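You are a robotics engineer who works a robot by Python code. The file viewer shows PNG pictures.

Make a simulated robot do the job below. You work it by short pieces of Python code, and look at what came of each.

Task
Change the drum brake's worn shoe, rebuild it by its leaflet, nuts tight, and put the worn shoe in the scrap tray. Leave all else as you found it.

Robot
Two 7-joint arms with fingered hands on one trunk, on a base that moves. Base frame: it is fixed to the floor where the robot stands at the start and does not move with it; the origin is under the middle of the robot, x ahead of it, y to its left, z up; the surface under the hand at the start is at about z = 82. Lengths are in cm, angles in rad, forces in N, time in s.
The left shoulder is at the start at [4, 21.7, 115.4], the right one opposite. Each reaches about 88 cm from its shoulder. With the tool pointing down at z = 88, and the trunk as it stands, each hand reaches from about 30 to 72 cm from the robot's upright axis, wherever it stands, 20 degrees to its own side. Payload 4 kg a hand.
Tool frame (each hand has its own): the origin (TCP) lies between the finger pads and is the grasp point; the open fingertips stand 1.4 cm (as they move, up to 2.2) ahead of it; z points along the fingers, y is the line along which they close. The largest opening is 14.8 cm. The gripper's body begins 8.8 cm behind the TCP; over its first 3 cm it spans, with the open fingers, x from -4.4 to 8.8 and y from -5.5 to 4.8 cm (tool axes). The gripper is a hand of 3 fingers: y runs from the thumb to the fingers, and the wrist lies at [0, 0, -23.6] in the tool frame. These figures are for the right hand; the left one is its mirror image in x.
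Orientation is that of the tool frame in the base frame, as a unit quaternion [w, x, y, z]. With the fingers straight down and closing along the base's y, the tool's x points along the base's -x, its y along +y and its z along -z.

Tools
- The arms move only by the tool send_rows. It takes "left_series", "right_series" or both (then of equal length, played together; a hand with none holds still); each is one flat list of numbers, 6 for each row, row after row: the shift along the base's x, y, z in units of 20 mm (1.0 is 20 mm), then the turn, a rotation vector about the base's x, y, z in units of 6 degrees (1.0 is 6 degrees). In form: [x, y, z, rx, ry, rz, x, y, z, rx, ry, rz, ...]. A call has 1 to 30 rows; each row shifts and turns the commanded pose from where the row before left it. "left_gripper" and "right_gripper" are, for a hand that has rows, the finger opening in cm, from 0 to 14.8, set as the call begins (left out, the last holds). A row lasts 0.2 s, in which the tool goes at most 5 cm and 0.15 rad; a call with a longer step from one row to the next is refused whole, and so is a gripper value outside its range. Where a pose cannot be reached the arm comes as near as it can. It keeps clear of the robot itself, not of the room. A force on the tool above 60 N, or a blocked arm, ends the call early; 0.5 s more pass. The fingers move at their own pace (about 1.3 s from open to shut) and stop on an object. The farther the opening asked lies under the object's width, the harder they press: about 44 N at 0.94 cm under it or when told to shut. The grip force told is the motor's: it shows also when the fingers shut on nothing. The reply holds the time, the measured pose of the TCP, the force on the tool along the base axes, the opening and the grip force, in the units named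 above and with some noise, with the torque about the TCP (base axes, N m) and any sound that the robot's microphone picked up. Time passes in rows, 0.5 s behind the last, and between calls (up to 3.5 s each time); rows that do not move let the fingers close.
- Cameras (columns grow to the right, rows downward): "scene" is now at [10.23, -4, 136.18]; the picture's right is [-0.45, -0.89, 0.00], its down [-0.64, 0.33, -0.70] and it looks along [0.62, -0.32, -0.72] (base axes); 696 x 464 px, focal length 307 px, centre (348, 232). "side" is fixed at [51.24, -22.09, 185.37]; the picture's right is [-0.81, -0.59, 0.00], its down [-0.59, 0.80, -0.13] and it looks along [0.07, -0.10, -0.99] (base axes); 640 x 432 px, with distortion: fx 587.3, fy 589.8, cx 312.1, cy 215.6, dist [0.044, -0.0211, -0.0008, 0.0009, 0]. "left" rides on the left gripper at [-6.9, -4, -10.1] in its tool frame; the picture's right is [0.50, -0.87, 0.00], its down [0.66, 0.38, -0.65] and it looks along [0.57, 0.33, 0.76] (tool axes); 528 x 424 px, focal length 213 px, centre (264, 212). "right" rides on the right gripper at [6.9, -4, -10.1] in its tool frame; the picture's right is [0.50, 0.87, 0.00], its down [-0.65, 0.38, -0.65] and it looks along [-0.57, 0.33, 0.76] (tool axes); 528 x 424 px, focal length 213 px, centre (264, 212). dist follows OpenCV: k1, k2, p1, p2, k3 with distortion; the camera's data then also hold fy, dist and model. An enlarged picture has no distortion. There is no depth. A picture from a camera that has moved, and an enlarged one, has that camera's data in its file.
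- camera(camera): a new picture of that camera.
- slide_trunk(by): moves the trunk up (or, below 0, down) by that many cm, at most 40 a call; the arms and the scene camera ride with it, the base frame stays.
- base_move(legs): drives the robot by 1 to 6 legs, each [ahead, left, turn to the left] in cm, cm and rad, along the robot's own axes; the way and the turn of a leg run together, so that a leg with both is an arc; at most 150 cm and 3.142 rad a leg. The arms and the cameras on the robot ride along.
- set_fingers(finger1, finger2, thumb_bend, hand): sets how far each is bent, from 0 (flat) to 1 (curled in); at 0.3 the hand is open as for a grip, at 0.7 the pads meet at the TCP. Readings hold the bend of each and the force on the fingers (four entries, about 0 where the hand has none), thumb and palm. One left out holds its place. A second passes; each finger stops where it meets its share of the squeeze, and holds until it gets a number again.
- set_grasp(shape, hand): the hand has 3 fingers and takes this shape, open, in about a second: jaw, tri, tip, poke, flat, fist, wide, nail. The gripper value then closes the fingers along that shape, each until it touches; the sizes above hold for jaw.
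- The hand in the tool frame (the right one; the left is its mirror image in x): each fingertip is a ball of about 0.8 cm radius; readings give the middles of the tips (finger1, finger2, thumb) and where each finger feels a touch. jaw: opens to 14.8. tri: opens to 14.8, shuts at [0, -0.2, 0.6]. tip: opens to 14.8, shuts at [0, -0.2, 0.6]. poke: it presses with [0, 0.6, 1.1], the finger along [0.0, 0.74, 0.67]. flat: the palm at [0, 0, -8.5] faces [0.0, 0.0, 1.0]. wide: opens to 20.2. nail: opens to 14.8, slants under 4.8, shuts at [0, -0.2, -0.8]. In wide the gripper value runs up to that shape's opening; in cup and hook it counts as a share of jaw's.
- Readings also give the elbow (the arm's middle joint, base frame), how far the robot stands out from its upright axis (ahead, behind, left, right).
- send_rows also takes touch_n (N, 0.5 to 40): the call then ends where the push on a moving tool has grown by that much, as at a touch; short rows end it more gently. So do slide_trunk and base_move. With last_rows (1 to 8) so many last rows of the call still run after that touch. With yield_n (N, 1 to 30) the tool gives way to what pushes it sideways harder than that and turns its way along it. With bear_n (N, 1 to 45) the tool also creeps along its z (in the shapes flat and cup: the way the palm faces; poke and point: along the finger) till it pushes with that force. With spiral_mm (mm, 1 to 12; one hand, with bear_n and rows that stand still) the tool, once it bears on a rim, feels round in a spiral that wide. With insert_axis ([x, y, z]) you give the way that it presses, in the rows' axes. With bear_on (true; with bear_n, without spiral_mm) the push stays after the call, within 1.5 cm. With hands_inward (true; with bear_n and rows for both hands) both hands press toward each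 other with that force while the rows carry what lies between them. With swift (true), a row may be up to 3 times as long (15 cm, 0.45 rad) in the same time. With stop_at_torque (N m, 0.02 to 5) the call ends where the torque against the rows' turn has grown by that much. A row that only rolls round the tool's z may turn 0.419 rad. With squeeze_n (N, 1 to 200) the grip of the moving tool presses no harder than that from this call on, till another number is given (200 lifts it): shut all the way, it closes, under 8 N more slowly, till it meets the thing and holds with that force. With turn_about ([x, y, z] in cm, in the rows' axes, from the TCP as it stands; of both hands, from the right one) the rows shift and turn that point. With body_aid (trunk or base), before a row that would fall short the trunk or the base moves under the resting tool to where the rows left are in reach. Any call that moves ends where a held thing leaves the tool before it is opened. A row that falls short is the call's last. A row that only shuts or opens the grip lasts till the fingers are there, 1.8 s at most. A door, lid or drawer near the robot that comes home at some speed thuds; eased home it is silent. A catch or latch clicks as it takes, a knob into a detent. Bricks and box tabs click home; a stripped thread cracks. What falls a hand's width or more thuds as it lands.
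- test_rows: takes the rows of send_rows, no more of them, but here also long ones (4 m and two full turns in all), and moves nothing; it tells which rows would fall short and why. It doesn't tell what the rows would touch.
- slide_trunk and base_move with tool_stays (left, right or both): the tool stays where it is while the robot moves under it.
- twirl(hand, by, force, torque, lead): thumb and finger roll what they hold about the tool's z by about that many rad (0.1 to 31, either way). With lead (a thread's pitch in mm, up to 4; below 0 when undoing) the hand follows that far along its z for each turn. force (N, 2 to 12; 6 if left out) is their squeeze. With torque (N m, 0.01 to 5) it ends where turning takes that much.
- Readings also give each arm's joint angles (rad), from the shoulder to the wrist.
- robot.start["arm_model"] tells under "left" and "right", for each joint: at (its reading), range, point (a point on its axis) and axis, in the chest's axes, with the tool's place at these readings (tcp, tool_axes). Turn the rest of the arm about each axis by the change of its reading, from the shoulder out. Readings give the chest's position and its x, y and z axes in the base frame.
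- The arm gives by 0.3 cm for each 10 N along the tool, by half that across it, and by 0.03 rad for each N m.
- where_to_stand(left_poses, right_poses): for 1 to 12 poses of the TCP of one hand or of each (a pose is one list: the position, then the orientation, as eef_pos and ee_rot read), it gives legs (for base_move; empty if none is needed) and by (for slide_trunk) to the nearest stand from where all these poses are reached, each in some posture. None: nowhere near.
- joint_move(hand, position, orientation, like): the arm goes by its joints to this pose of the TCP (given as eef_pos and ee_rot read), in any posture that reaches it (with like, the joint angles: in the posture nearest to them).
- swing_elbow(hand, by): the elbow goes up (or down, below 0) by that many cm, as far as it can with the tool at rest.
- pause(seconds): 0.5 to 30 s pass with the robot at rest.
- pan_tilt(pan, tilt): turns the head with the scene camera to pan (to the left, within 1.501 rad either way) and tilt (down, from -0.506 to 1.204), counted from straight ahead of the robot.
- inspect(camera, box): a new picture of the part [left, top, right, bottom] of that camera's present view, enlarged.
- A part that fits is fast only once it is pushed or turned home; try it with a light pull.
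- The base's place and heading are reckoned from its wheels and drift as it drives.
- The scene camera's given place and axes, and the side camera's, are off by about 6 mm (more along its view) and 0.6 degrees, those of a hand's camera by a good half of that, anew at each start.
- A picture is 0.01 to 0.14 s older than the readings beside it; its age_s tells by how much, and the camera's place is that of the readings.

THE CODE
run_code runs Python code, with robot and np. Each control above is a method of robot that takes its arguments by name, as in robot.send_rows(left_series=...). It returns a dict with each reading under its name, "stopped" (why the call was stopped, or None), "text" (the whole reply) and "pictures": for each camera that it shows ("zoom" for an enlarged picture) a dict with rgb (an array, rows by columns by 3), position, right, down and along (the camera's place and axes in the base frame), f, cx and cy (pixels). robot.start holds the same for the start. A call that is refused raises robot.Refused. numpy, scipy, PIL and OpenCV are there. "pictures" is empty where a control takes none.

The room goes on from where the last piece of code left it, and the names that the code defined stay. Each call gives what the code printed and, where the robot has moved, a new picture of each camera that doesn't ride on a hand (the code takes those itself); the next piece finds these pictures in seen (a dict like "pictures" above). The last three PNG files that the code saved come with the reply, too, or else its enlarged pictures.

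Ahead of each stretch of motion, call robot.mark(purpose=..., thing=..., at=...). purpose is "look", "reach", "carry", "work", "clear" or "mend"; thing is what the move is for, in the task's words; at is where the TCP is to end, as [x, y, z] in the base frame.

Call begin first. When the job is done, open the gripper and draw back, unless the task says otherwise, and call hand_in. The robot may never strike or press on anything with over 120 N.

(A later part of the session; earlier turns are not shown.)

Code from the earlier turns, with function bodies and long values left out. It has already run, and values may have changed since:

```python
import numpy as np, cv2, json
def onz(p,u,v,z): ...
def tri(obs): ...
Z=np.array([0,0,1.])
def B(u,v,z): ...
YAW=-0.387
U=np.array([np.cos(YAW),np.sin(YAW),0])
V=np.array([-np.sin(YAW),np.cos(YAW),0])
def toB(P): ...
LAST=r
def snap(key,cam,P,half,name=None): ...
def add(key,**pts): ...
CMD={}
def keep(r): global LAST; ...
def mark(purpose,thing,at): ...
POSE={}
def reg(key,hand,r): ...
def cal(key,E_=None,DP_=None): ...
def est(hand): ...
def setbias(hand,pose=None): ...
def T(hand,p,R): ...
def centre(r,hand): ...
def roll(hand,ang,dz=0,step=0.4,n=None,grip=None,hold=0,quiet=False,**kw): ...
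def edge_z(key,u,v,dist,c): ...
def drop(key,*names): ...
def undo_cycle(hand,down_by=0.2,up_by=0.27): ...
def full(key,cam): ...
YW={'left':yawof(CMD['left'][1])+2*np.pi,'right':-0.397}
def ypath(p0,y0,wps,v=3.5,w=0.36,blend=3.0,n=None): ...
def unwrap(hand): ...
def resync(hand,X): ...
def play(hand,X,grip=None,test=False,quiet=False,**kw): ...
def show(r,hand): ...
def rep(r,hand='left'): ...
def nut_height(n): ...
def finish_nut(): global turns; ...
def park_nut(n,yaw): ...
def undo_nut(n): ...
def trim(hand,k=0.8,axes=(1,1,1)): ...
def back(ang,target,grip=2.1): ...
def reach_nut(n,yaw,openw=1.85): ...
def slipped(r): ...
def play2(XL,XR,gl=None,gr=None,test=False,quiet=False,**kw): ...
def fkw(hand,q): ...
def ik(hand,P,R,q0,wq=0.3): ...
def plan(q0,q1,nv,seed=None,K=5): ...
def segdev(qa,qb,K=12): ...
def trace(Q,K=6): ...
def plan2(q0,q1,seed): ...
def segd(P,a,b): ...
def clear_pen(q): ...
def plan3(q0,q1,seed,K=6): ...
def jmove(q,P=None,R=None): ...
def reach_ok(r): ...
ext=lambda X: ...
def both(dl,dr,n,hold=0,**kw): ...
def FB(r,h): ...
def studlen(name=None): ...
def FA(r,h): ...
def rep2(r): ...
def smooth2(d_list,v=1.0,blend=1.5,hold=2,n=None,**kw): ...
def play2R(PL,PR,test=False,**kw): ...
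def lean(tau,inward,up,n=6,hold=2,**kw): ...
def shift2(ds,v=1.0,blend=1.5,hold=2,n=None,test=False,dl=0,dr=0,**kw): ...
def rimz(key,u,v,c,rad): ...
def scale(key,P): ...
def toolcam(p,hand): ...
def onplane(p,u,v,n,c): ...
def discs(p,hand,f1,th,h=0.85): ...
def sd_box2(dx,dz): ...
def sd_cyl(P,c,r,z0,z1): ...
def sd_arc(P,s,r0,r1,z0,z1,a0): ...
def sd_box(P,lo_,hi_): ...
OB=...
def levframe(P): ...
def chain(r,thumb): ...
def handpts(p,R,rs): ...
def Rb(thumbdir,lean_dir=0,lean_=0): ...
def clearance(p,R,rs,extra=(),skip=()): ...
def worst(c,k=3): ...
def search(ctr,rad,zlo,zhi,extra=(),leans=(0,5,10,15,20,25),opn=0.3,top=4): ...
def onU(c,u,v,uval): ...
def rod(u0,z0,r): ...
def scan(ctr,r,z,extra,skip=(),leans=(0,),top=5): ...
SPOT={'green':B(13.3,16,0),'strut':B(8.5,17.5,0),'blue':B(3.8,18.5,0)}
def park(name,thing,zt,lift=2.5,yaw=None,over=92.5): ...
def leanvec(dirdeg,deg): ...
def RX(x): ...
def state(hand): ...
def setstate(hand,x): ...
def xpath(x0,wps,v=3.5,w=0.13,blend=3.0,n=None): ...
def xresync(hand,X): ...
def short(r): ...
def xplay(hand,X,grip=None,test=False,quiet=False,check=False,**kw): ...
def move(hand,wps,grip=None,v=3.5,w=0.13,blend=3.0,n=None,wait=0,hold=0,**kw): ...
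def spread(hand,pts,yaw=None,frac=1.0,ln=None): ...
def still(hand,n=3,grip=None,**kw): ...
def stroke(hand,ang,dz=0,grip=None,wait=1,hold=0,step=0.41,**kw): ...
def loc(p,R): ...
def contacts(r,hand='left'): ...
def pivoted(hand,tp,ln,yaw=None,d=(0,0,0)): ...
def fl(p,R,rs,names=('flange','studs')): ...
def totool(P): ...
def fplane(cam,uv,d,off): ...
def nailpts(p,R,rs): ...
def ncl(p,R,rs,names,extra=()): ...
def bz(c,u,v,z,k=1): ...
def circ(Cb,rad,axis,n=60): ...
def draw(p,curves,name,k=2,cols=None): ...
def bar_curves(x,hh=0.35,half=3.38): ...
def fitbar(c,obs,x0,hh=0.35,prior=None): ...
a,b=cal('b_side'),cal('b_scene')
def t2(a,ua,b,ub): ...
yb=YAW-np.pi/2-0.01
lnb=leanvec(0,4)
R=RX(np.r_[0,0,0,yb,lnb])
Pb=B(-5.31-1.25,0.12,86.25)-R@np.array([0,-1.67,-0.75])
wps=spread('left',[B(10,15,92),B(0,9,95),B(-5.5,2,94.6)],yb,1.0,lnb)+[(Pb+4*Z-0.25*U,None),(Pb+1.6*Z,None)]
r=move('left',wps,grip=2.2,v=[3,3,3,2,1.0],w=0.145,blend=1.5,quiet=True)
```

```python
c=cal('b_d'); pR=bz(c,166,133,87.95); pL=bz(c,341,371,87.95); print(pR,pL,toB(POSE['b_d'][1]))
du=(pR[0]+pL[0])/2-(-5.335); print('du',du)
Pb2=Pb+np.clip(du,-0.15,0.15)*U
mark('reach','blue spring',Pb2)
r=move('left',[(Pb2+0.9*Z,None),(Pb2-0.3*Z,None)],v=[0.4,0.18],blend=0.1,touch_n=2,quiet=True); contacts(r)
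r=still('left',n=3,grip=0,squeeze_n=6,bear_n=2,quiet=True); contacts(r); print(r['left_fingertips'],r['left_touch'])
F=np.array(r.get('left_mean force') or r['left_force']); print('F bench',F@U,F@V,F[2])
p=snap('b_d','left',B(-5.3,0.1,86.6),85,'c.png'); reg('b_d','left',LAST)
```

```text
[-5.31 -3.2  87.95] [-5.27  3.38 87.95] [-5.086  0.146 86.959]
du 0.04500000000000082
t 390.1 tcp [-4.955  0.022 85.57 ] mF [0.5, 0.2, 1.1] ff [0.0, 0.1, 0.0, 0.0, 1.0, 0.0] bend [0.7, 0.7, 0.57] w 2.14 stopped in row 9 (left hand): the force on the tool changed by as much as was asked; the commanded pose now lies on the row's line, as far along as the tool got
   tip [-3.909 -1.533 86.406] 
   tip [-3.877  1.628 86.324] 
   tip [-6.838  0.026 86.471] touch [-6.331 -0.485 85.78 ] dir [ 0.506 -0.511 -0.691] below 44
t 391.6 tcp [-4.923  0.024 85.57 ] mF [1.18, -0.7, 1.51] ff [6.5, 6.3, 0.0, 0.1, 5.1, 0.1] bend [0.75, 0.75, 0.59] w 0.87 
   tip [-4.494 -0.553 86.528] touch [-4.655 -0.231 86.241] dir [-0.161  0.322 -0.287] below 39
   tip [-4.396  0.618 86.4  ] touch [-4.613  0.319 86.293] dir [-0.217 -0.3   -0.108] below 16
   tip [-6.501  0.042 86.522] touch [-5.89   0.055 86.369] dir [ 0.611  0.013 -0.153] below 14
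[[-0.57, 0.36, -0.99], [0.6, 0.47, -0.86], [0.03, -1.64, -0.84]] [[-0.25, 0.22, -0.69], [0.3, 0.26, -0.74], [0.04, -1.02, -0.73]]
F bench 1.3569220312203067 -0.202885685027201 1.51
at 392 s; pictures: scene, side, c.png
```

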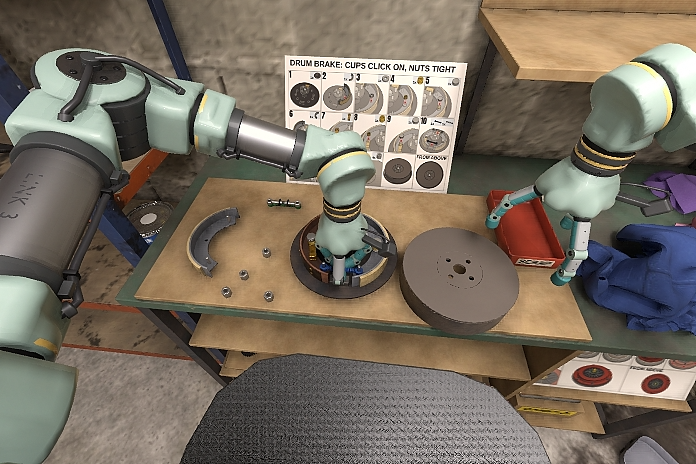

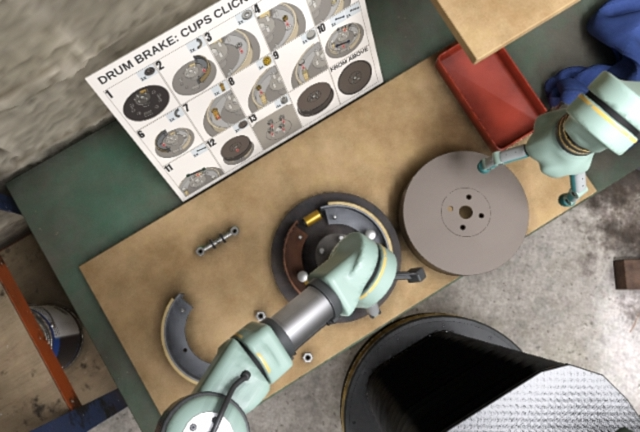

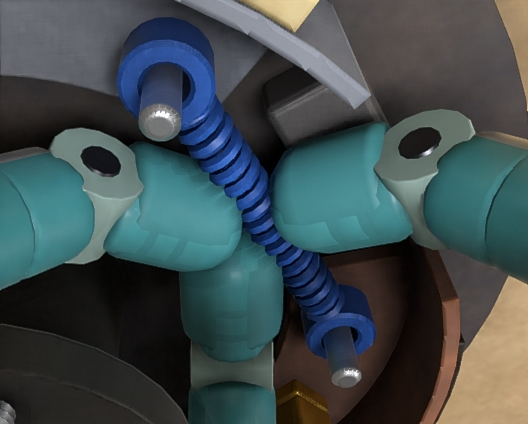

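```python
print(trim('left',1.0)); p0=CMD['left'][0].copy()
mark('work','blue spring',p0+2.5*Z)
r=move('left',[(p0+0.4*Z+0.05*U+0.05*V,None),(p0+1.2*Z+0.05*U+0.08*V,None)],v=0.25,blend=0.1,hold=2,quiet=True); contacts(r); print(r['left_fingertips'],r['left_touch'])
F=np.array(r.get('left_mean force') or r['left_force']); print('F bench',F@U,F@V,F[2])
p=snap('b_d','left',B(-5.3,0.1,87.4),85,'c.png'); reg('b_d','left',LAST)
```

```text
[-0.033 -0.035 -0.005]
t 393.5 tcp [-4.737  0.045 86.73 ] mF [-0.56, 0.43, -0.43] ff [0.0, 0.5, 0.0, 0.1, 5.1, 0.0] bend [0.75, 0.75, 0.59] w 0.78 
   tip [-4.308 -0.531 87.688] 
   tip [-4.249  0.64  87.583] 
   tip [-6.315  0.064 87.682] touch [-5.668  0.046 87.617] dir [ 0.647 -0.018 -0.065] below 6
[[-0.57, 0.36, -0.99], [0.6, 0.43, -0.88], [0.03, -1.64, -0.84]] [None, [2.44, 2.33, -2.4], [0.01, -0.99, -0.82]]
F bench -0.6808726102717553 0.18684883885570833 -0.43
at 394 s; pictures: scene, side, c.png
```

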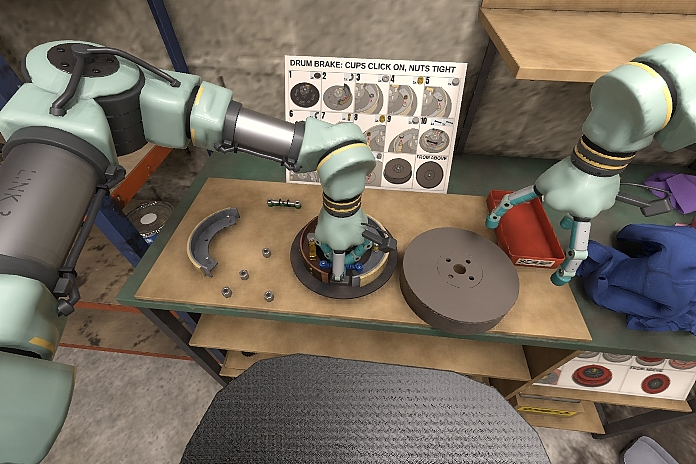

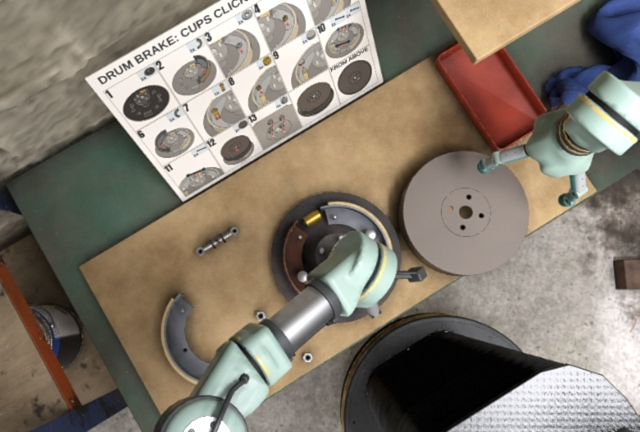

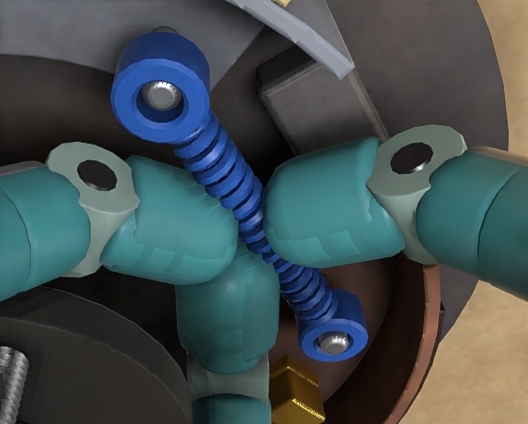

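```python
p0=CMD['left'][0].copy()
SPOT['blue']=B(4.8,17.8,0)
Ps=B(5.2,17.8,83.5)
mark('carry','blue spring',Ps)
r=move('left',[(p0+0.3*Z-0.13*U,None),(p0+1.1*Z-0.15*U,None),(p0+1.9*Z-0.8*U,None)],v=0.45,blend=0.3,touch_n=2.5,quiet=True); contacts(r)
if not r['stopped'] and r['left_finger forces'][4]>3:
    r=move('left',[(B(-5.9,0.6,93.2),None),(B(-3,8,94),None),(B(4.2,16.6,91.5),None),(Ps+3*Z,None),(Ps+0.9*Z,None)],v=[1.5,2.5,2.5,2.0,1.0],blend=2.0,quiet=True); contacts(r)
p=snap('b_d','left',B(4.8,17.8,85.0),85,'c.png'); reg('b_d','left',LAST)
```

```text
t 395.9 tcp [-5.591  0.259 88.69 ] mF [-0.4, 0.2, 0.0] ff [0.0, 0.1, 0.0, 0.0, 4.9, 0.0] bend [0.75, 0.75, 0.59] w 0.77 
   tip [-5.162 -0.318 89.648] 
   tip [-5.103  0.853 89.543] 
   tip [-7.169  0.277 89.642] touch [-6.564  0.27  89.55 ] dir [ 0.605 -0.008 -0.092] below 9
t 400.2 tcp [ 5.177 18.006 84.32 ] mF [0.0, 0.2, 0.0] ff [0.0, 0.0, 0.1, 0.0, 5.0, 0.1] bend [0.75, 0.75, 0.59] w 0.77 
   tip [ 5.606 17.429 85.278] 
   tip [ 5.666 18.6   85.173] 
   tip [ 3.599 18.024 85.272] touch [ 4.268 17.967 85.085] dir [ 0.669 -0.057 -0.187] below 16
at 400 s; pictures: scene, side, c.png
```

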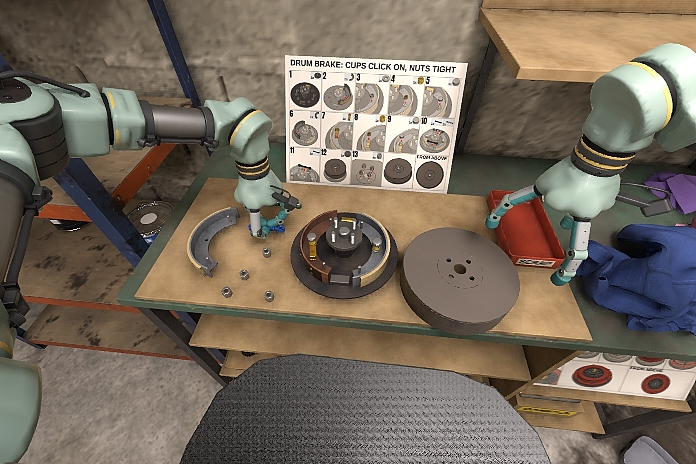

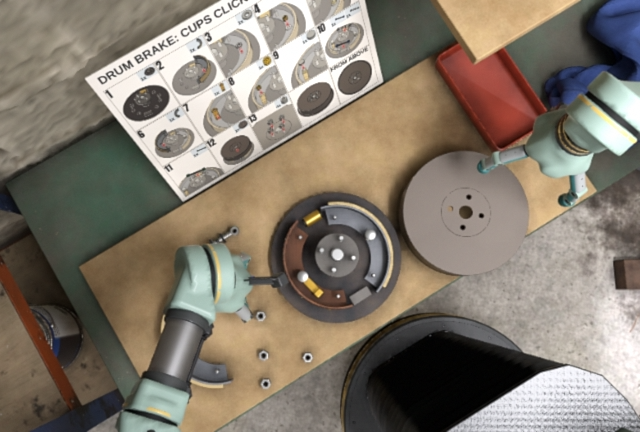

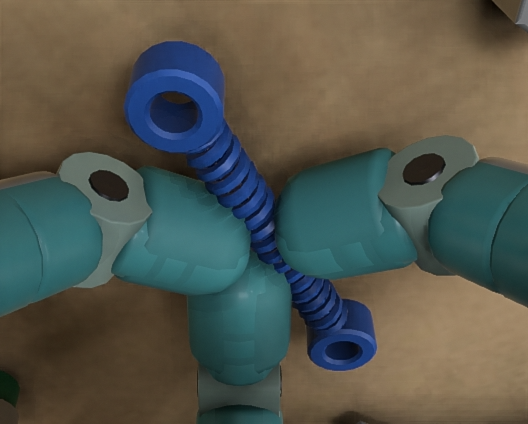

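```python
r=move('left',[(Ps-0.5*Z,None)],v=0.18,touch_n=1.2,quiet=True); contacts(r); print(r['left_touch'])
mark('clear','blue spring',CMD['left'][0]+2*Z)
r=still('left',n=3,grip=2.2,quiet=True); contacts(r)
p=snap('c_side','side',B(-0.5,6.6,88),22,'a.png')
p=snap('c_scene','scene',B(-0.3,6.6,87.5),16,'b.png')
p=snap('c_scene2','scene',B(0.4,-6.5,87.5),12,'c.png')
```

```text
t 402.8 tcp [ 5.321 17.945 83.24 ] mF [-0.8, 1.0, 1.0] ff [0.0, 0.0, 0.0, 0.0, 5.7, 0.0] bend [0.75, 0.75, 0.59] w 0.78 stopped in row 10 (left hand): the force on the tool changed by as much as was asked; the commanded pose now lies on the row's line, as far along as the tool got
   tip [ 5.75  17.369 84.198] 
   tip [ 5.809 18.54  84.093] 
   tip [ 3.743 17.964 84.192] touch [ 4.371 17.917 83.997] dir [ 0.628 -0.047 -0.194] below 17
[None, None, [-0.02, -1.0, -0.69]]
t 404.1 tcp [ 5.332 17.917 83.26 ] mF [-0.22, 0.12, 0.69] ff [1.2, 0.0, 0.0, 0.0, 0.0, 0.1] bend [0.7, 0.69, 0.58] w 2.24 
   tip [ 6.392 16.214 84.015] touch [ 6.409 16.48  83.254] dir [ 0.017  0.266 -0.761] below 71
   tip [ 6.411 19.644 84.001] 
   tip [ 3.473 17.885 84.201]
at 404 s; pictures: scene, side, a.png, b.png, c.png
```

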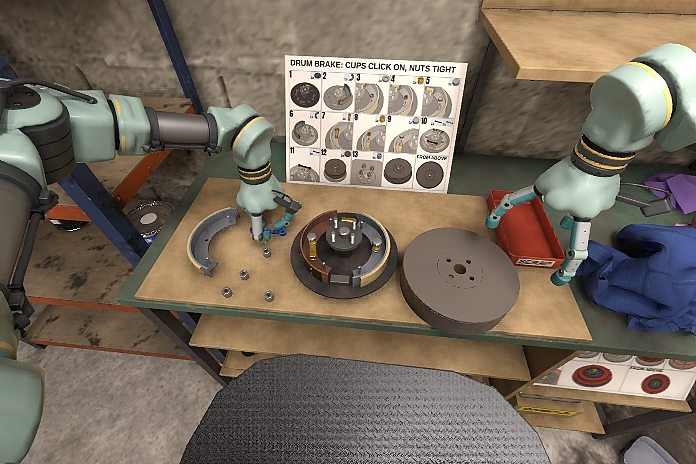

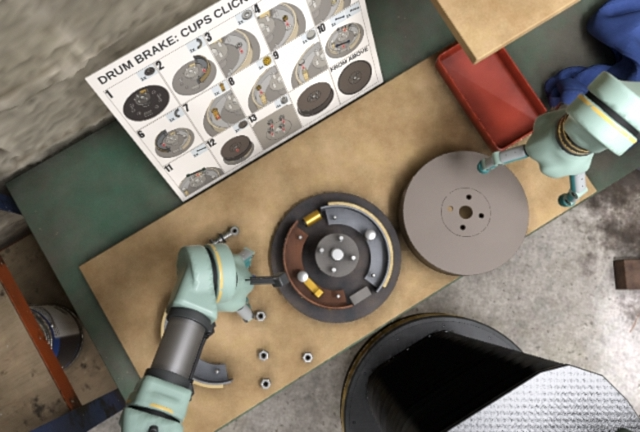

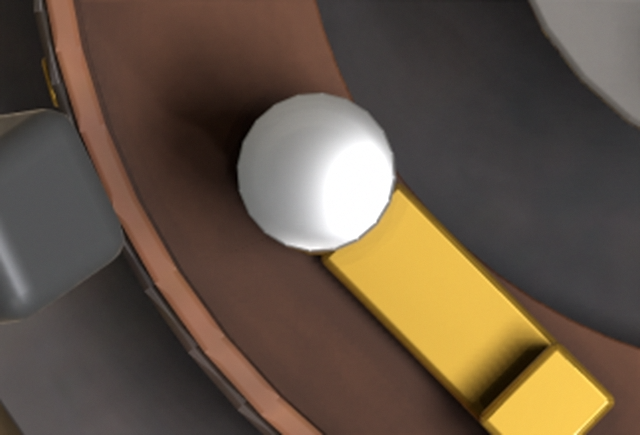

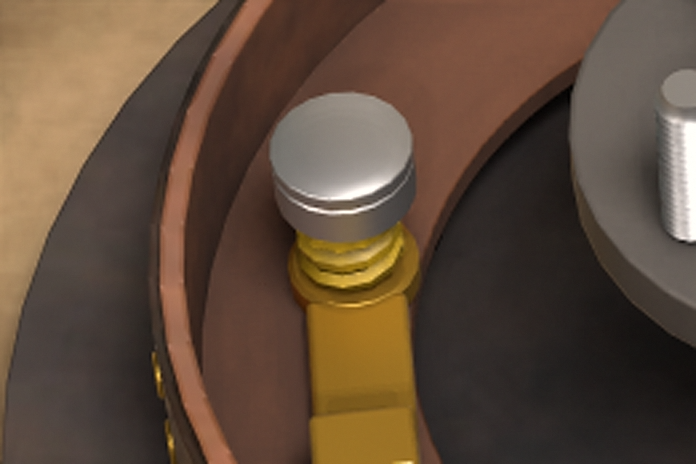

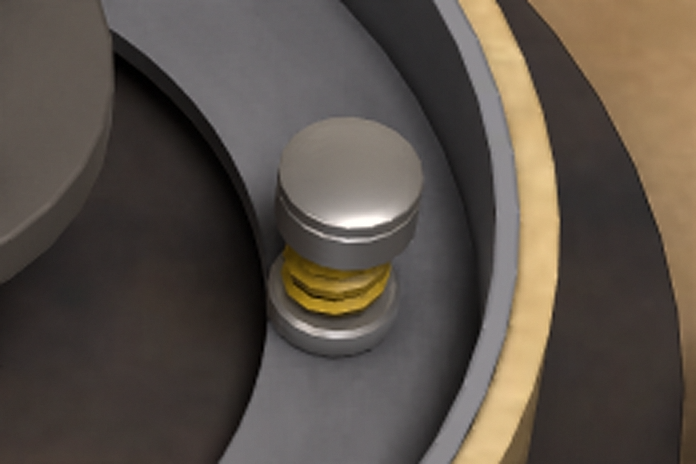

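```python
a,b=cal('c_side'),cal('c_scene')
print('cup top',t2(a,(316.5,172),b,(342,146.5)))
print('cup dia',np.linalg.norm(onz(a,237,172,88.65)-onz(a,396,172,88.65)))
print('rim inner',[np.round(np.linalg.norm(bz(a,*q,88.15)[:2]-[0.38,0.17]),2) for q in ((72,0),(100,130),(175,270),(310,425))],'outer',[np.round(np.linalg.norm(bz(a,*q,88.15)[:2]-[0.38,0.17]),2) for q in ((48,0),(78,135),(155,283),(285,432))])
ctr=np.array([0.04,6.63])
def grip3(td,ld,ln,z,r,zt=0.6):
    R=Rb(td,ld,ln); p=np.r_[ctr,z]-0.6*R[:,2]; return p,R
res=[]
for td in range(230,311,5):
    for ln in (0,4,8,12):
        for ld in ([0] if ln==0 else range(0,181,30)):
            for z in (88.1,88.3):
                p,R=grip3(td,ld,ln,z,1.65); c=clearance(p,R,[1.7]*3); F=handpts(p,R,[1.62]*3)
                res.append((round(float(min(v[0] for v in c.values())),2),td,ld,ln,z,worst(c),[round(float(f[0,2]),2) for f in F]))
for L in (0,4,8,12):
    for x in sorted([x for x in res if x[3]==L],key=lambda x:-x[0])[:3]: print(x)
```

```text
cup top (array([ 0.39,  6.8 , 88.69]), [0.0, 0.0])
cup dia 1.7970024004667693
rim inner [np.float64(8.58), np.float64(8.65), np.float64(8.58), np.float64(8.52)] outer [np.float64(8.86), np.float64(8.91), np.float64(8.85), np.float64(8.76)]
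(-0.3, 255, 0, 0, 88.3, [('flange', -0.3, 2), ('studs', -0.27, 2), ('rimL', -0.27, 1)], [88.3, 88.3, 88.3])
(-0.32, 285, 0, 0, 88.3, [('studs', -0.32, 2), ('flange', -0.29, 2), ('rimL', -0.28, 0)], [88.3, 88.3, 88.3])
(-0.36, 280, 0, 0, 88.3, [('flange', -0.36, 2), ('rimL', -0.21, 0), ('studs', -0.07, 2)], [88.3, 88.3, 88.3])
(-0.2, 265, 90, 4, 88.3, [('flange', -0.2, 2), ('rimL', -0.17, 1), ('studs', 0.55, 2)], [88.25, 88.24, 88.41])
(-0.2, 275, 90, 4, 88.3, [('flange', -0.2, 2), ('rimL', -0.18, 0), ('studs', 0.48, 2)], [88.24, 88.25, 88.41])
(-0.21, 270, 90, 4, 88.3, [('flange', -0.21, 2), ('rimL', -0.07, 0), ('studs', 0.79, 2)], [88.24, 88.24, 88.41])
(-0.13, 270, 90, 8, 88.3, [('rimL', -0.13, 0), ('flange', -0.02, 2), ('studs', 1.0, 2)], [88.19, 88.19, 88.53])
(-0.15, 265, 60, 8, 88.3, [('rimL', -0.15, 1), ('flange', -0.06, 2), ('studs', 0.96, 2)], [88.12, 88.28, 88.5])
(-0.16, 260, 30, 8, 88.3, [('flange', -0.16, 2), ('rimL', -0.14, 1), ('studs', 0.71, 2)], [88.08, 88.38, 88.44])
(-0.12, 260, 30, 12, 88.3, [('rimL', -0.12, 1), ('flange', -0.06, 2), ('studs', 0.89, 2)], [87.97, 88.42, 88.52])
(-0.14, 280, 150, 12, 88.3, [('rimL', -0.14, 0), ('flange', -0.06, 2), ('studs', 0.96, 2)], [88.42, 87.97, 88.52])
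(-0.18, 265, 60, 12, 88.3, [('rimL', -0.18, 0), ('flange', 0.12, 2), ('studs', 1.1, 2)], [88.02, 88.27, 88.61])
at 404 s; pictures: none, as the robot has not moved
```

```python
OB['rimL']=lambda P:sd_arc(P,1,8.56,9.0,84.5,88.15,15)
CUP=np.array([0.40,6.80])
yc=YAW; lnc=leanvec(90,10); R=RX(np.r_[0,0,0,yc,lnc])
Pc=B(CUP[0],CUP[1],87.97)-R@np.array([0,0,0.6]); print(toB(Pc))
for dz in (0,0.5,1,2,3): print(dz,worst(clearance(*loc(Pc+(0.25+dz)*Z,R),[1.83]*3)))
p0=CMD['left'][0].copy()
mark('clear','blue spring',B(3.5,15,92.5))
r=move('left',[(p0+2.0*Z,None),(B(3.8,15.5,92.5),YW['left']+0.7,leanvec(60,5))],v=[1.0,2.5],blend=1.0,quiet=True); contacts(r)
mark('reach','cup',Pc)
r=keep(robot.set_grasp(shape='tip',hand='left'))
r=move('left',[(B(2.0,11.5,94.0),yc-0.35,leanvec(80,8)),(Pc+4.0*Z+0.9*V,yc,lnc),(Pc+1.7*Z+0.15*V,None)],grip=2.05,v=[1.2,1.2,0.8],w=0.09,blend=1.0,squeeze_n=40,quiet=True); contacts(r); print(r['left_fingertips'])
print(trim('left'))
p=snap('c_d','left',B(0.4,6.8,88.6),60,'c.png'); reg('c_d','left',LAST)
```

```text
[ 0.4    6.904 88.561]
0 [('rimL', -0.21, 0), ('flange', -0.05, 2), ('studs', 1.07, 2)]
0.5 [('flange', 0.09, 2), ('rimL', 0.12, 0), ('studs', 1.21, 2)]
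1 [('flange', 0.22, 2), ('rimL', 0.45, 0), ('studs', 1.37, 2)]
2 [('flange', 0.51, 2), ('rimL', 1.3, 0), ('studs', 1.72, 2)]
3 [('flange', 1.01, 2), ('studs', 2.0, 2), ('rimL', 2.24, 0)]
t 406.7 tcp [ 3.918 15.505 92.45 ] mF [0.0, 0.2, -0.2] ff [0.0, 0.0, 0.0, 0.0, 0.0, 0.0] bend [0.69, 0.69, 0.58] w 2.2 
   tip [ 5.818 14.913 93.247] 
   tip [ 3.617 17.542 93.125] 
   tip [ 2.508 14.309 93.41 ] 
t 411.1 tcp [ 0.429  7.108 90.18 ] mF [0.6, -0.6, 0.1] ff [0.0, 0.1, 0.0, 0.1, 0.0, 0.0] bend [0.65, 0.65, 0.64] w 2.09 
   tip [ 1.98   7.852 89.408] 
   tip [-1.131  7.907 89.375] 
   tip [ 0.425  5.226 89.867] 
[[-1.56, 0.85, 0.63], [1.55, 0.94, 0.66], [0.02, -1.8, 0.63]]
[ 0.08   0.03  -0.072]
at 411 s; pictures: scene, side, c.png
```

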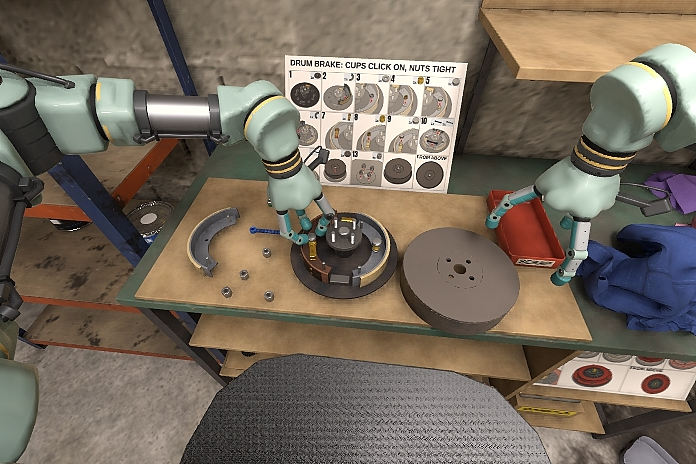

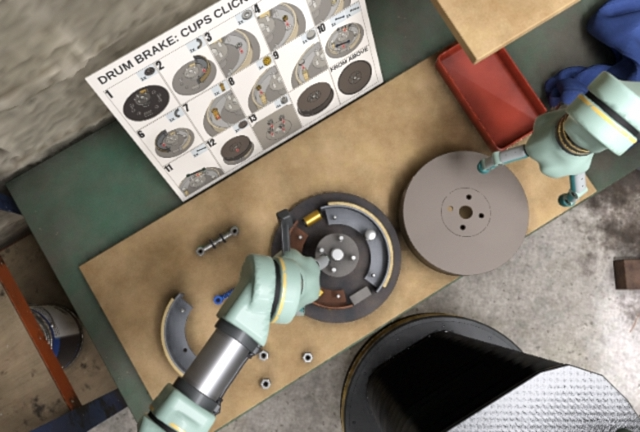

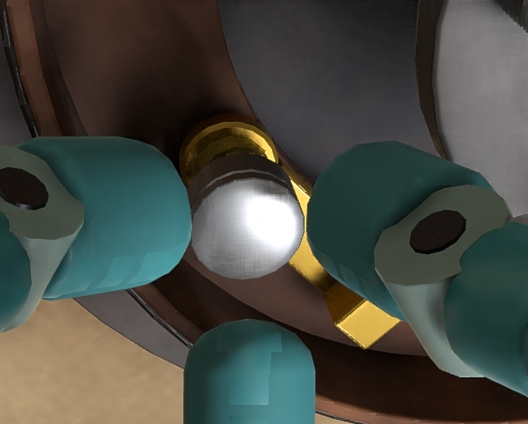

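```python
c=cal('c_d'); print(toB(POSE['c_d'][1]))
for z in (88.7,88.55,88.4): print(z,bz(c,247,228,z),np.linalg.norm(onz(c,191,228,z)-onz(c,303.5,228,z)))
add('c_side',cupL=(316.5,172)) if False else None
s=cal('c_scene'); print(t2(c,(247,228),s,(342,146.5)))
print('lever',t2(c,(366,322),cal('b_scene'),(127,147)))
```

```text
[ 0.479  7.127 90.171]
88.7 [ 0.51  6.9  88.7 ] 1.720921795455955
88.55 [ 0.43  6.92 88.55] 1.7421694337869913
88.4 [ 0.34  6.95 88.4 ] 1.7634170721180231
(array([ 0.46,  6.87, 88.6 ]), [0.05, 0.05])
lever (array([-3.15,  6.11, 87.46]), [0.17, 0.17])
at 411 s; pictures: none, as the robot has not moved
```

```python
Pc=B(0.42,6.87,88.02)-R@np.array([0,0,0.6]); print(toB(Pc))
mark('reach','cup',Pc)
r=move('left',[(Pc+0.9*Z,None),(Pc,None)],v=[0.35,0.22],blend=0.1,touch_n=3,quiet=True); contacts(r); print(r['left_touch'])
p=snap('c_d','left',B(0.4,6.8,88.6),60,'c.png'); reg('c_d','left',LAST)
```

```text
[ 0.42   6.974 88.611]
t 413.7 tcp [ 0.53   7.019 88.78 ] mF [-0.4, 0.2, 2.2] ff [0.8, 1.4, 0.0, 0.1, 2.0, 0.0] bend [0.65, 0.65, 0.64] w 2.05 stopped in row 9 (left hand): the force on the tool changed by as much as was asked; the commanded pose now lies on the row's line, as far along as the tool got
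   tip [ 2.04   7.862 88.113] touch [ 2.542  8.583 87.793] dir [ 0.502  0.721 -0.319] below 20
   tip [-0.889  7.674 88.071] touch [-1.497  8.454 87.865] dir [-0.608  0.781 -0.205] below 12
   tip [ 0.496  5.262 88.598] 
[[-2.03, 1.69, 0.7], [2.01, 1.59, 0.66], [-0.04, -3.24, -0.37]]
at 414 s; pictures: scene, side, c.png
```

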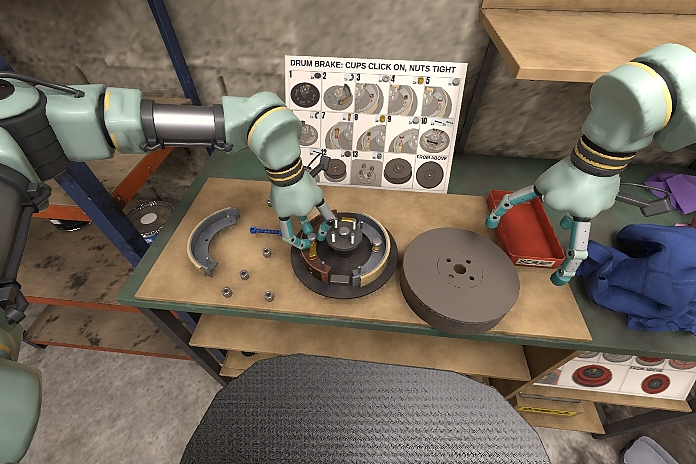

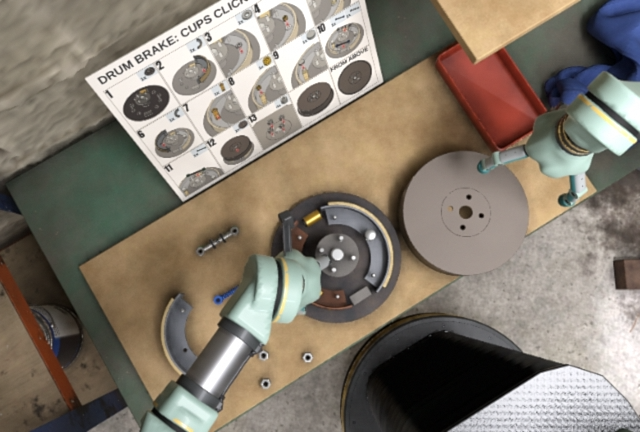

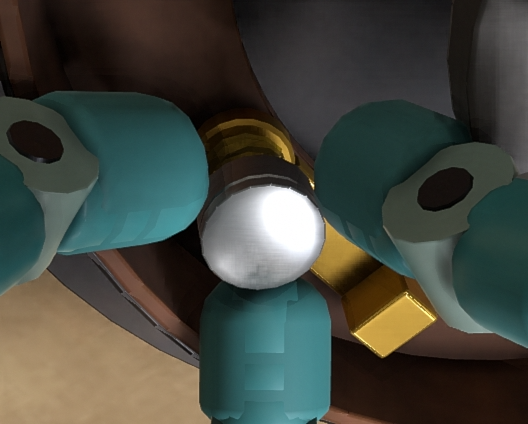

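```python
print(trim('left',0.5),toB(CMD['left'][0]))
r=move('left',[(Pc-0.12*Z,None)],n=3,wait=2,hold=2,grip=1.72,quiet=True); contacts(r); print(r['left_touch'],r['left_fingertips'])
F=np.array(r.get('left_mean force') or r['left_force']); print('F bench',F@U,F@V,F[2])
p=snap('c_d','left',B(0.4,6.8,88.6),60,'c.png'); reg('c_d','left',LAST); print(toB(POSE['c_d'][1]))
```

```text
[-0.003 -0.015 -0.001] [ 0.423  6.96  88.825]
t 415.4 tcp [ 0.428  7.031 88.54 ] mF [-0.12, -1.13, 2.83] ff [8.3, 8.9, 0.0, 0.1, 8.2, 0.0] bend [0.68, 0.68, 0.65] w 1.91 
   tip [ 1.739  7.625 88.017] touch [ 1.342  7.405 88.178] dir [-0.397 -0.22   0.161] below -20
   tip [-0.819  7.49  87.995] touch [-0.358  7.431 88.035] dir [ 0.461 -0.059  0.04 ] below -5
   tip [ 0.444  5.497 88.241] touch [ 0.529  5.976 88.36 ] dir [0.085 0.479 0.119] below -14
[[-0.92, 0.42, 0.29], [0.78, 0.49, 0.43], [-0.09, -1.01, 0.36]] [[-1.32, 0.66, 0.41], [1.24, 0.56, 0.46], [0.0, -1.46, 0.56]]
F bench 0.3153500834662731 -1.0917208090248232 2.83
[ 0.477  7.021 88.561]
at 415 s; pictures: scene, side, c.png
```

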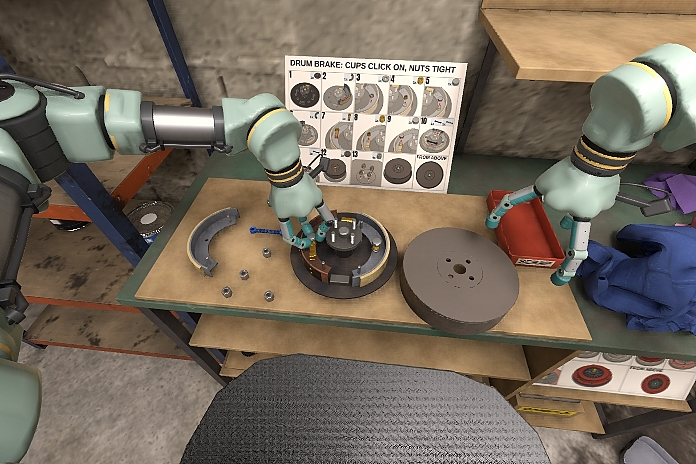

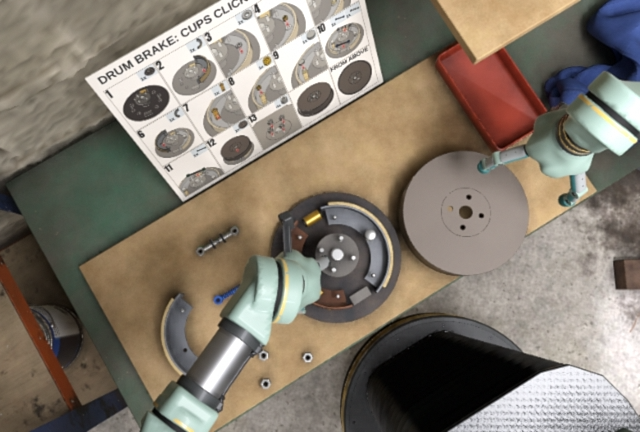

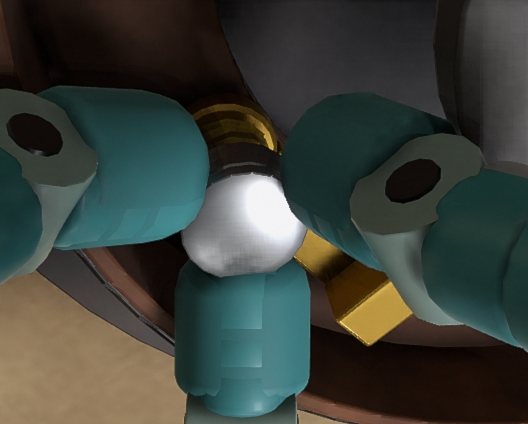

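```python
r=still('left',n=2,grip=0,squeeze_n=30,quiet=True); contacts(r)
p0=CMD['left'][0].copy()
mark('work','cup',p0+1.6*Z)
r=move('left',[(p0+1.3*Z,None)],v=0.16,touch_n=25,hold=1,quiet=True); contacts(r); print(r['left_fingertips'])
print([l for l in r['text'].split('\n') if not l.startswith(('left_','right_'))][:4])
F=np.array(r.get('left_mean force') or r['left_force']); print('F bench',F@U,F@V,F[2])
p=snap('c_d','left',B(0.4,6.8,89.0),60,'c.png'); reg('c_d','left',LAST); print(toB(POSE['c_d'][1]))
p=snap('c_scene3','scene',B(0.3,6.8,88.3),18,'b.png')
```

```text
t 416.2 tcp [ 0.273  6.936 88.46 ] mF [-1.41, -1.39, 2.2] ff [27.1, 25.6, 0.0, 0.0, 25.8, 0.1] bend [0.68, 0.69, 0.65] w 1.91 
   tip [ 1.454  7.502 87.963] touch [ 1.127  7.286 88.082] dir [-0.327 -0.216  0.12 ] below -17
   tip [-0.795  7.426 87.97 ] touch [-0.432  7.247 88.082] dir [ 0.362 -0.179  0.112] below -15
   tip [ 0.298  5.529 88.311] touch [ 0.394  5.889 88.329] dir [0.096 0.36  0.018] below -3
t 418.8 tcp [ 0.462  6.894 89.72 ] mF [-0.7, 0.4, -0.1] ff [19.6, 18.9, 0.0, 0.0, 17.4, 0.1] bend [0.68, 0.69, 0.65] w 1.88 
   tip [ 1.644  7.461 89.223] touch [ 1.266  7.296 89.354] dir [-0.378 -0.164  0.131] below -18
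   tip [-0.686  7.418 89.193] touch [-0.233  7.203 89.271] dir [ 0.453 -0.215  0.078] below -9
   tip [ 0.487  5.488 89.571] touch [ 0.552  5.957 89.58 ] dir [0.065 0.469 0.009] below -1
['heard: pop']
[[-1.19, 0.63, 0.39], [1.14, 0.62, 0.43], [-0.01, -1.36, 0.39]]
['time_s: 418.8', "left joints allow a turn about the tool's z of: [2.094, -4.363]", 'trunk travel left (down, up): [-32.5, 18.1]', 'robot x, y, heading: [3.11, -15.69, -0.402]']
F bench -0.7991966154165687 0.10622979764030965 -0.1
[ 0.441  7.003 89.765]
at 419 s; pictures: scene, side, c.png, b.png
```

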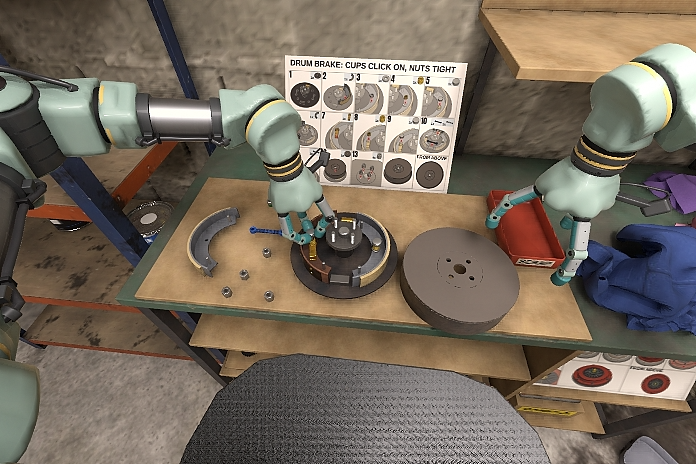

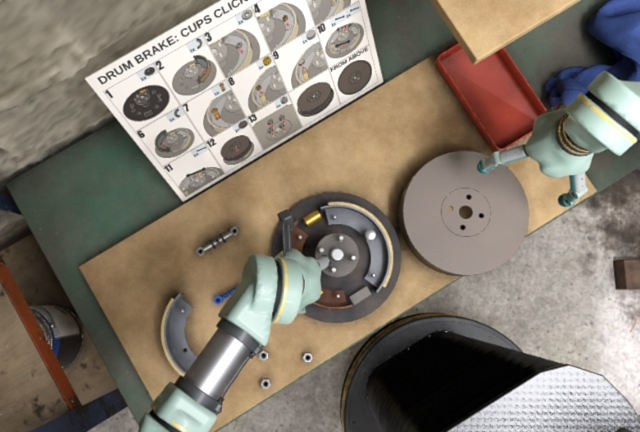

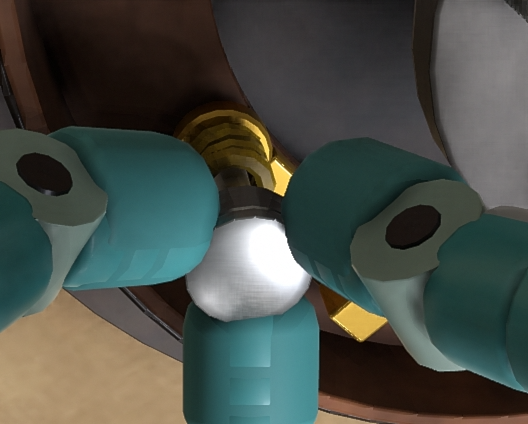

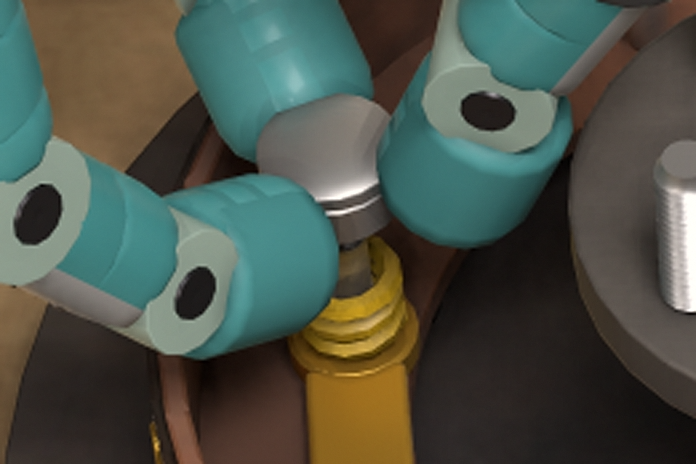

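```python
c=cal('c_d'); h,pp,RR=POSE['c_d']
cupW=tri([(c,250,268),(cal('c_scene3'),326,152)]); print(toB(cupW[0]),cupW[1],'rel',toB(cupW[0])-toB(pp))
p=snap('n_scene','scene',B(-1.44,16.28,84.6),12,'b.png')
p=snap('n_hand','left',B(-1.44,16.28,84.6),40,'c.png'); reg('n_hand','left',LAST)
```

```text
[ 0.49   6.937 89.821] [0.03, 0.03] rel [ 0.05  -0.066  0.057]
at 419 s; pictures: b.png, c.png
```

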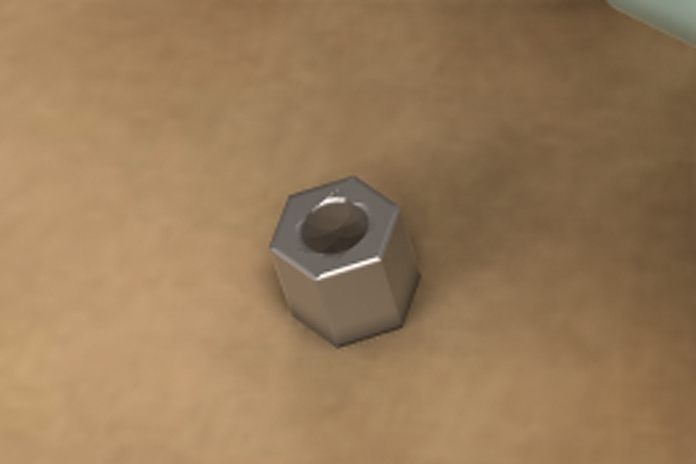

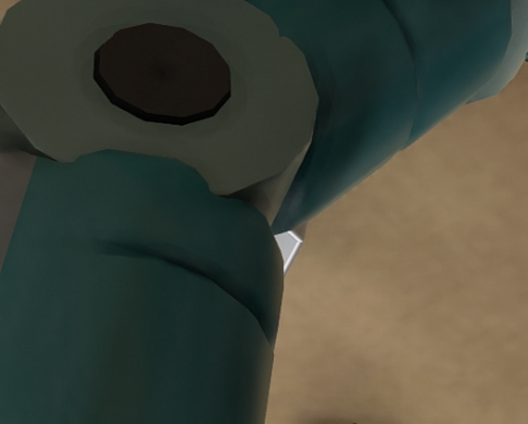

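```python
nD=bz(cal('n_scene'),335,226,85.05); print(nD)
Pn=B(nD[0],nD[1]+0.12,85.57)
p0=CMD['left'][0].copy()
mark('carry','cup',Pn)
r=move('left',[(p0+1.2*Z+0.2*V,None),(B(-0.4,11,91.3),None),(Pn+3.5*Z,None),(Pn+0.8*Z,None)],v=[0.8,2,2,0.9],blend=1.2,squeeze_n=14,quiet=True); contacts(r)
print(trim('left'))
p=snap('c_d','left',B(nD[0],nD[1],85.5),60,'c.png'); reg('c_d','left',LAST); print(toB(POSE['c_d'][1]))
p=snap('n_scene2','scene',B(nD[0],nD[1],85.5),16,'b.png')
```

```text
[-1.43 16.38 85.05]
t 421.8 tcp [-1.449 16.644 86.25 ] mF [-0.2, 0.2, 0.2] ff [8.2, 7.4, 0.0, 0.1, 7.0, 0.0] bend [0.67, 0.68, 0.65] w 1.82 
   tip [-0.117 17.255 85.765] touch [-0.595 17.058 85.719] dir [-0.478 -0.196 -0.046] below 5
   tip [-2.567 17.218 85.664] touch [-2.164 16.93  85.785] dir [ 0.404 -0.289  0.121] below -14
   tip [-1.403 15.165 86.094] touch [-1.319 15.652 86.028] dir [ 0.084  0.487 -0.065] below 8
[ 0.002  0.114 -0.073]
[-1.481 16.633 86.279]
at 422 s; pictures: scene, side, c.png, b.png
```

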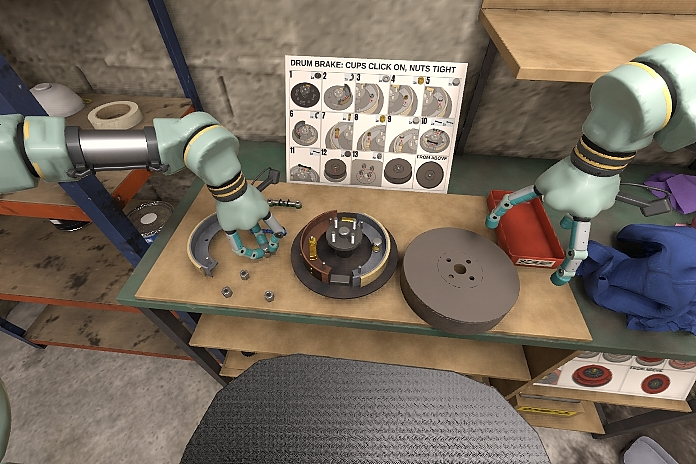

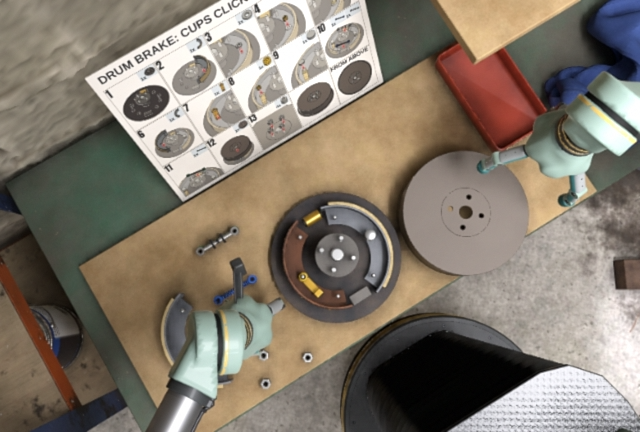

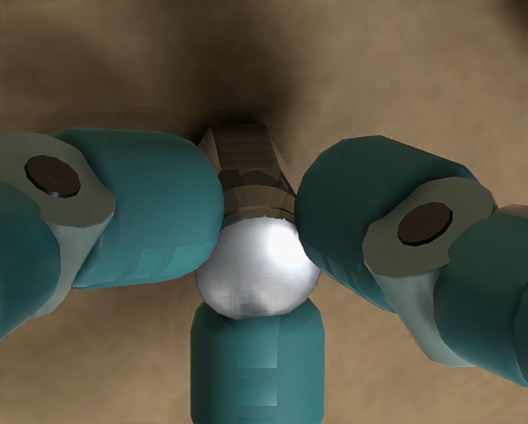

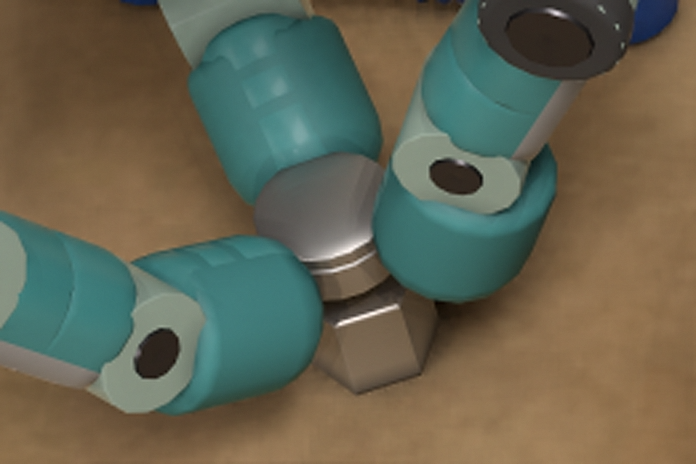

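```python
cw,e=t2(cal('c_d'),(257,268),cal('n_scene2'),(323,207)); print(cw,e)
d=np.clip(nD[:2]-cw[:2],-0.25,0.25); p0=CMD['left'][0].copy()
r=move('left',[(p0+d[0]*U+d[1]*V-0.3*Z,None),(p0+d[0]*U+d[1]*V-1.2*Z,None)],v=0.16,blend=0.1,touch_n=1.5,quiet=True); contacts(r)
mark('clear','cup',CMD['left'][0]+2*Z)
r=still('left',n=3,grip=2.5,quiet=True); contacts(r)
p=snap('y_side','side',B(-1.2,6.5,87),24,'a.png')
p=snap('y_scene','scene',B(-0.8,6.6,87.3),18,'b.png')
p=snap('n_scene2','scene',B(nD[0],nD[1],85.5),16,'c.png')
```

```text
[-1.37 16.57 86.35] [0.03, 0.03]
t 423.8 tcp [-1.456 16.317 85.64 ] mF [-0.7, -0.9, 1.0] ff [8.6, 7.6, 0.0, 0.1, 7.4, 0.1] bend [0.67, 0.68, 0.65] w 1.83 stopped in row 8 (left hand): the force on the tool changed by as much as was asked; the commanded pose now lies on the row's line, as far along as the tool got
   tip [-0.124 16.928 85.155] touch [-0.642 16.688 85.208] dir [-0.517 -0.24   0.053] below -5
   tip [-2.575 16.891 85.054] touch [-2.241 16.584 85.188] dir [ 0.334 -0.307  0.135] below -17
   tip [-1.41  14.838 85.484] touch [-1.337 15.394 85.345] dir [ 0.073  0.555 -0.138] below 14
t 425.2 tcp [-1.456 16.317 85.61 ] mF [0.23, 0.19, 0.64] ff [0.0, 0.1, 0.0, 0.1, 0.0, 0.1] bend [0.64, 0.64, 0.63] w 2.44 
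   tip [ 0.232 17.188 84.845] 
   tip [-3.108 17.132 84.81 ] 
   tip [-1.453 14.168 85.338]
at 425 s; pictures: scene, side, a.png, b.png, c.png
```

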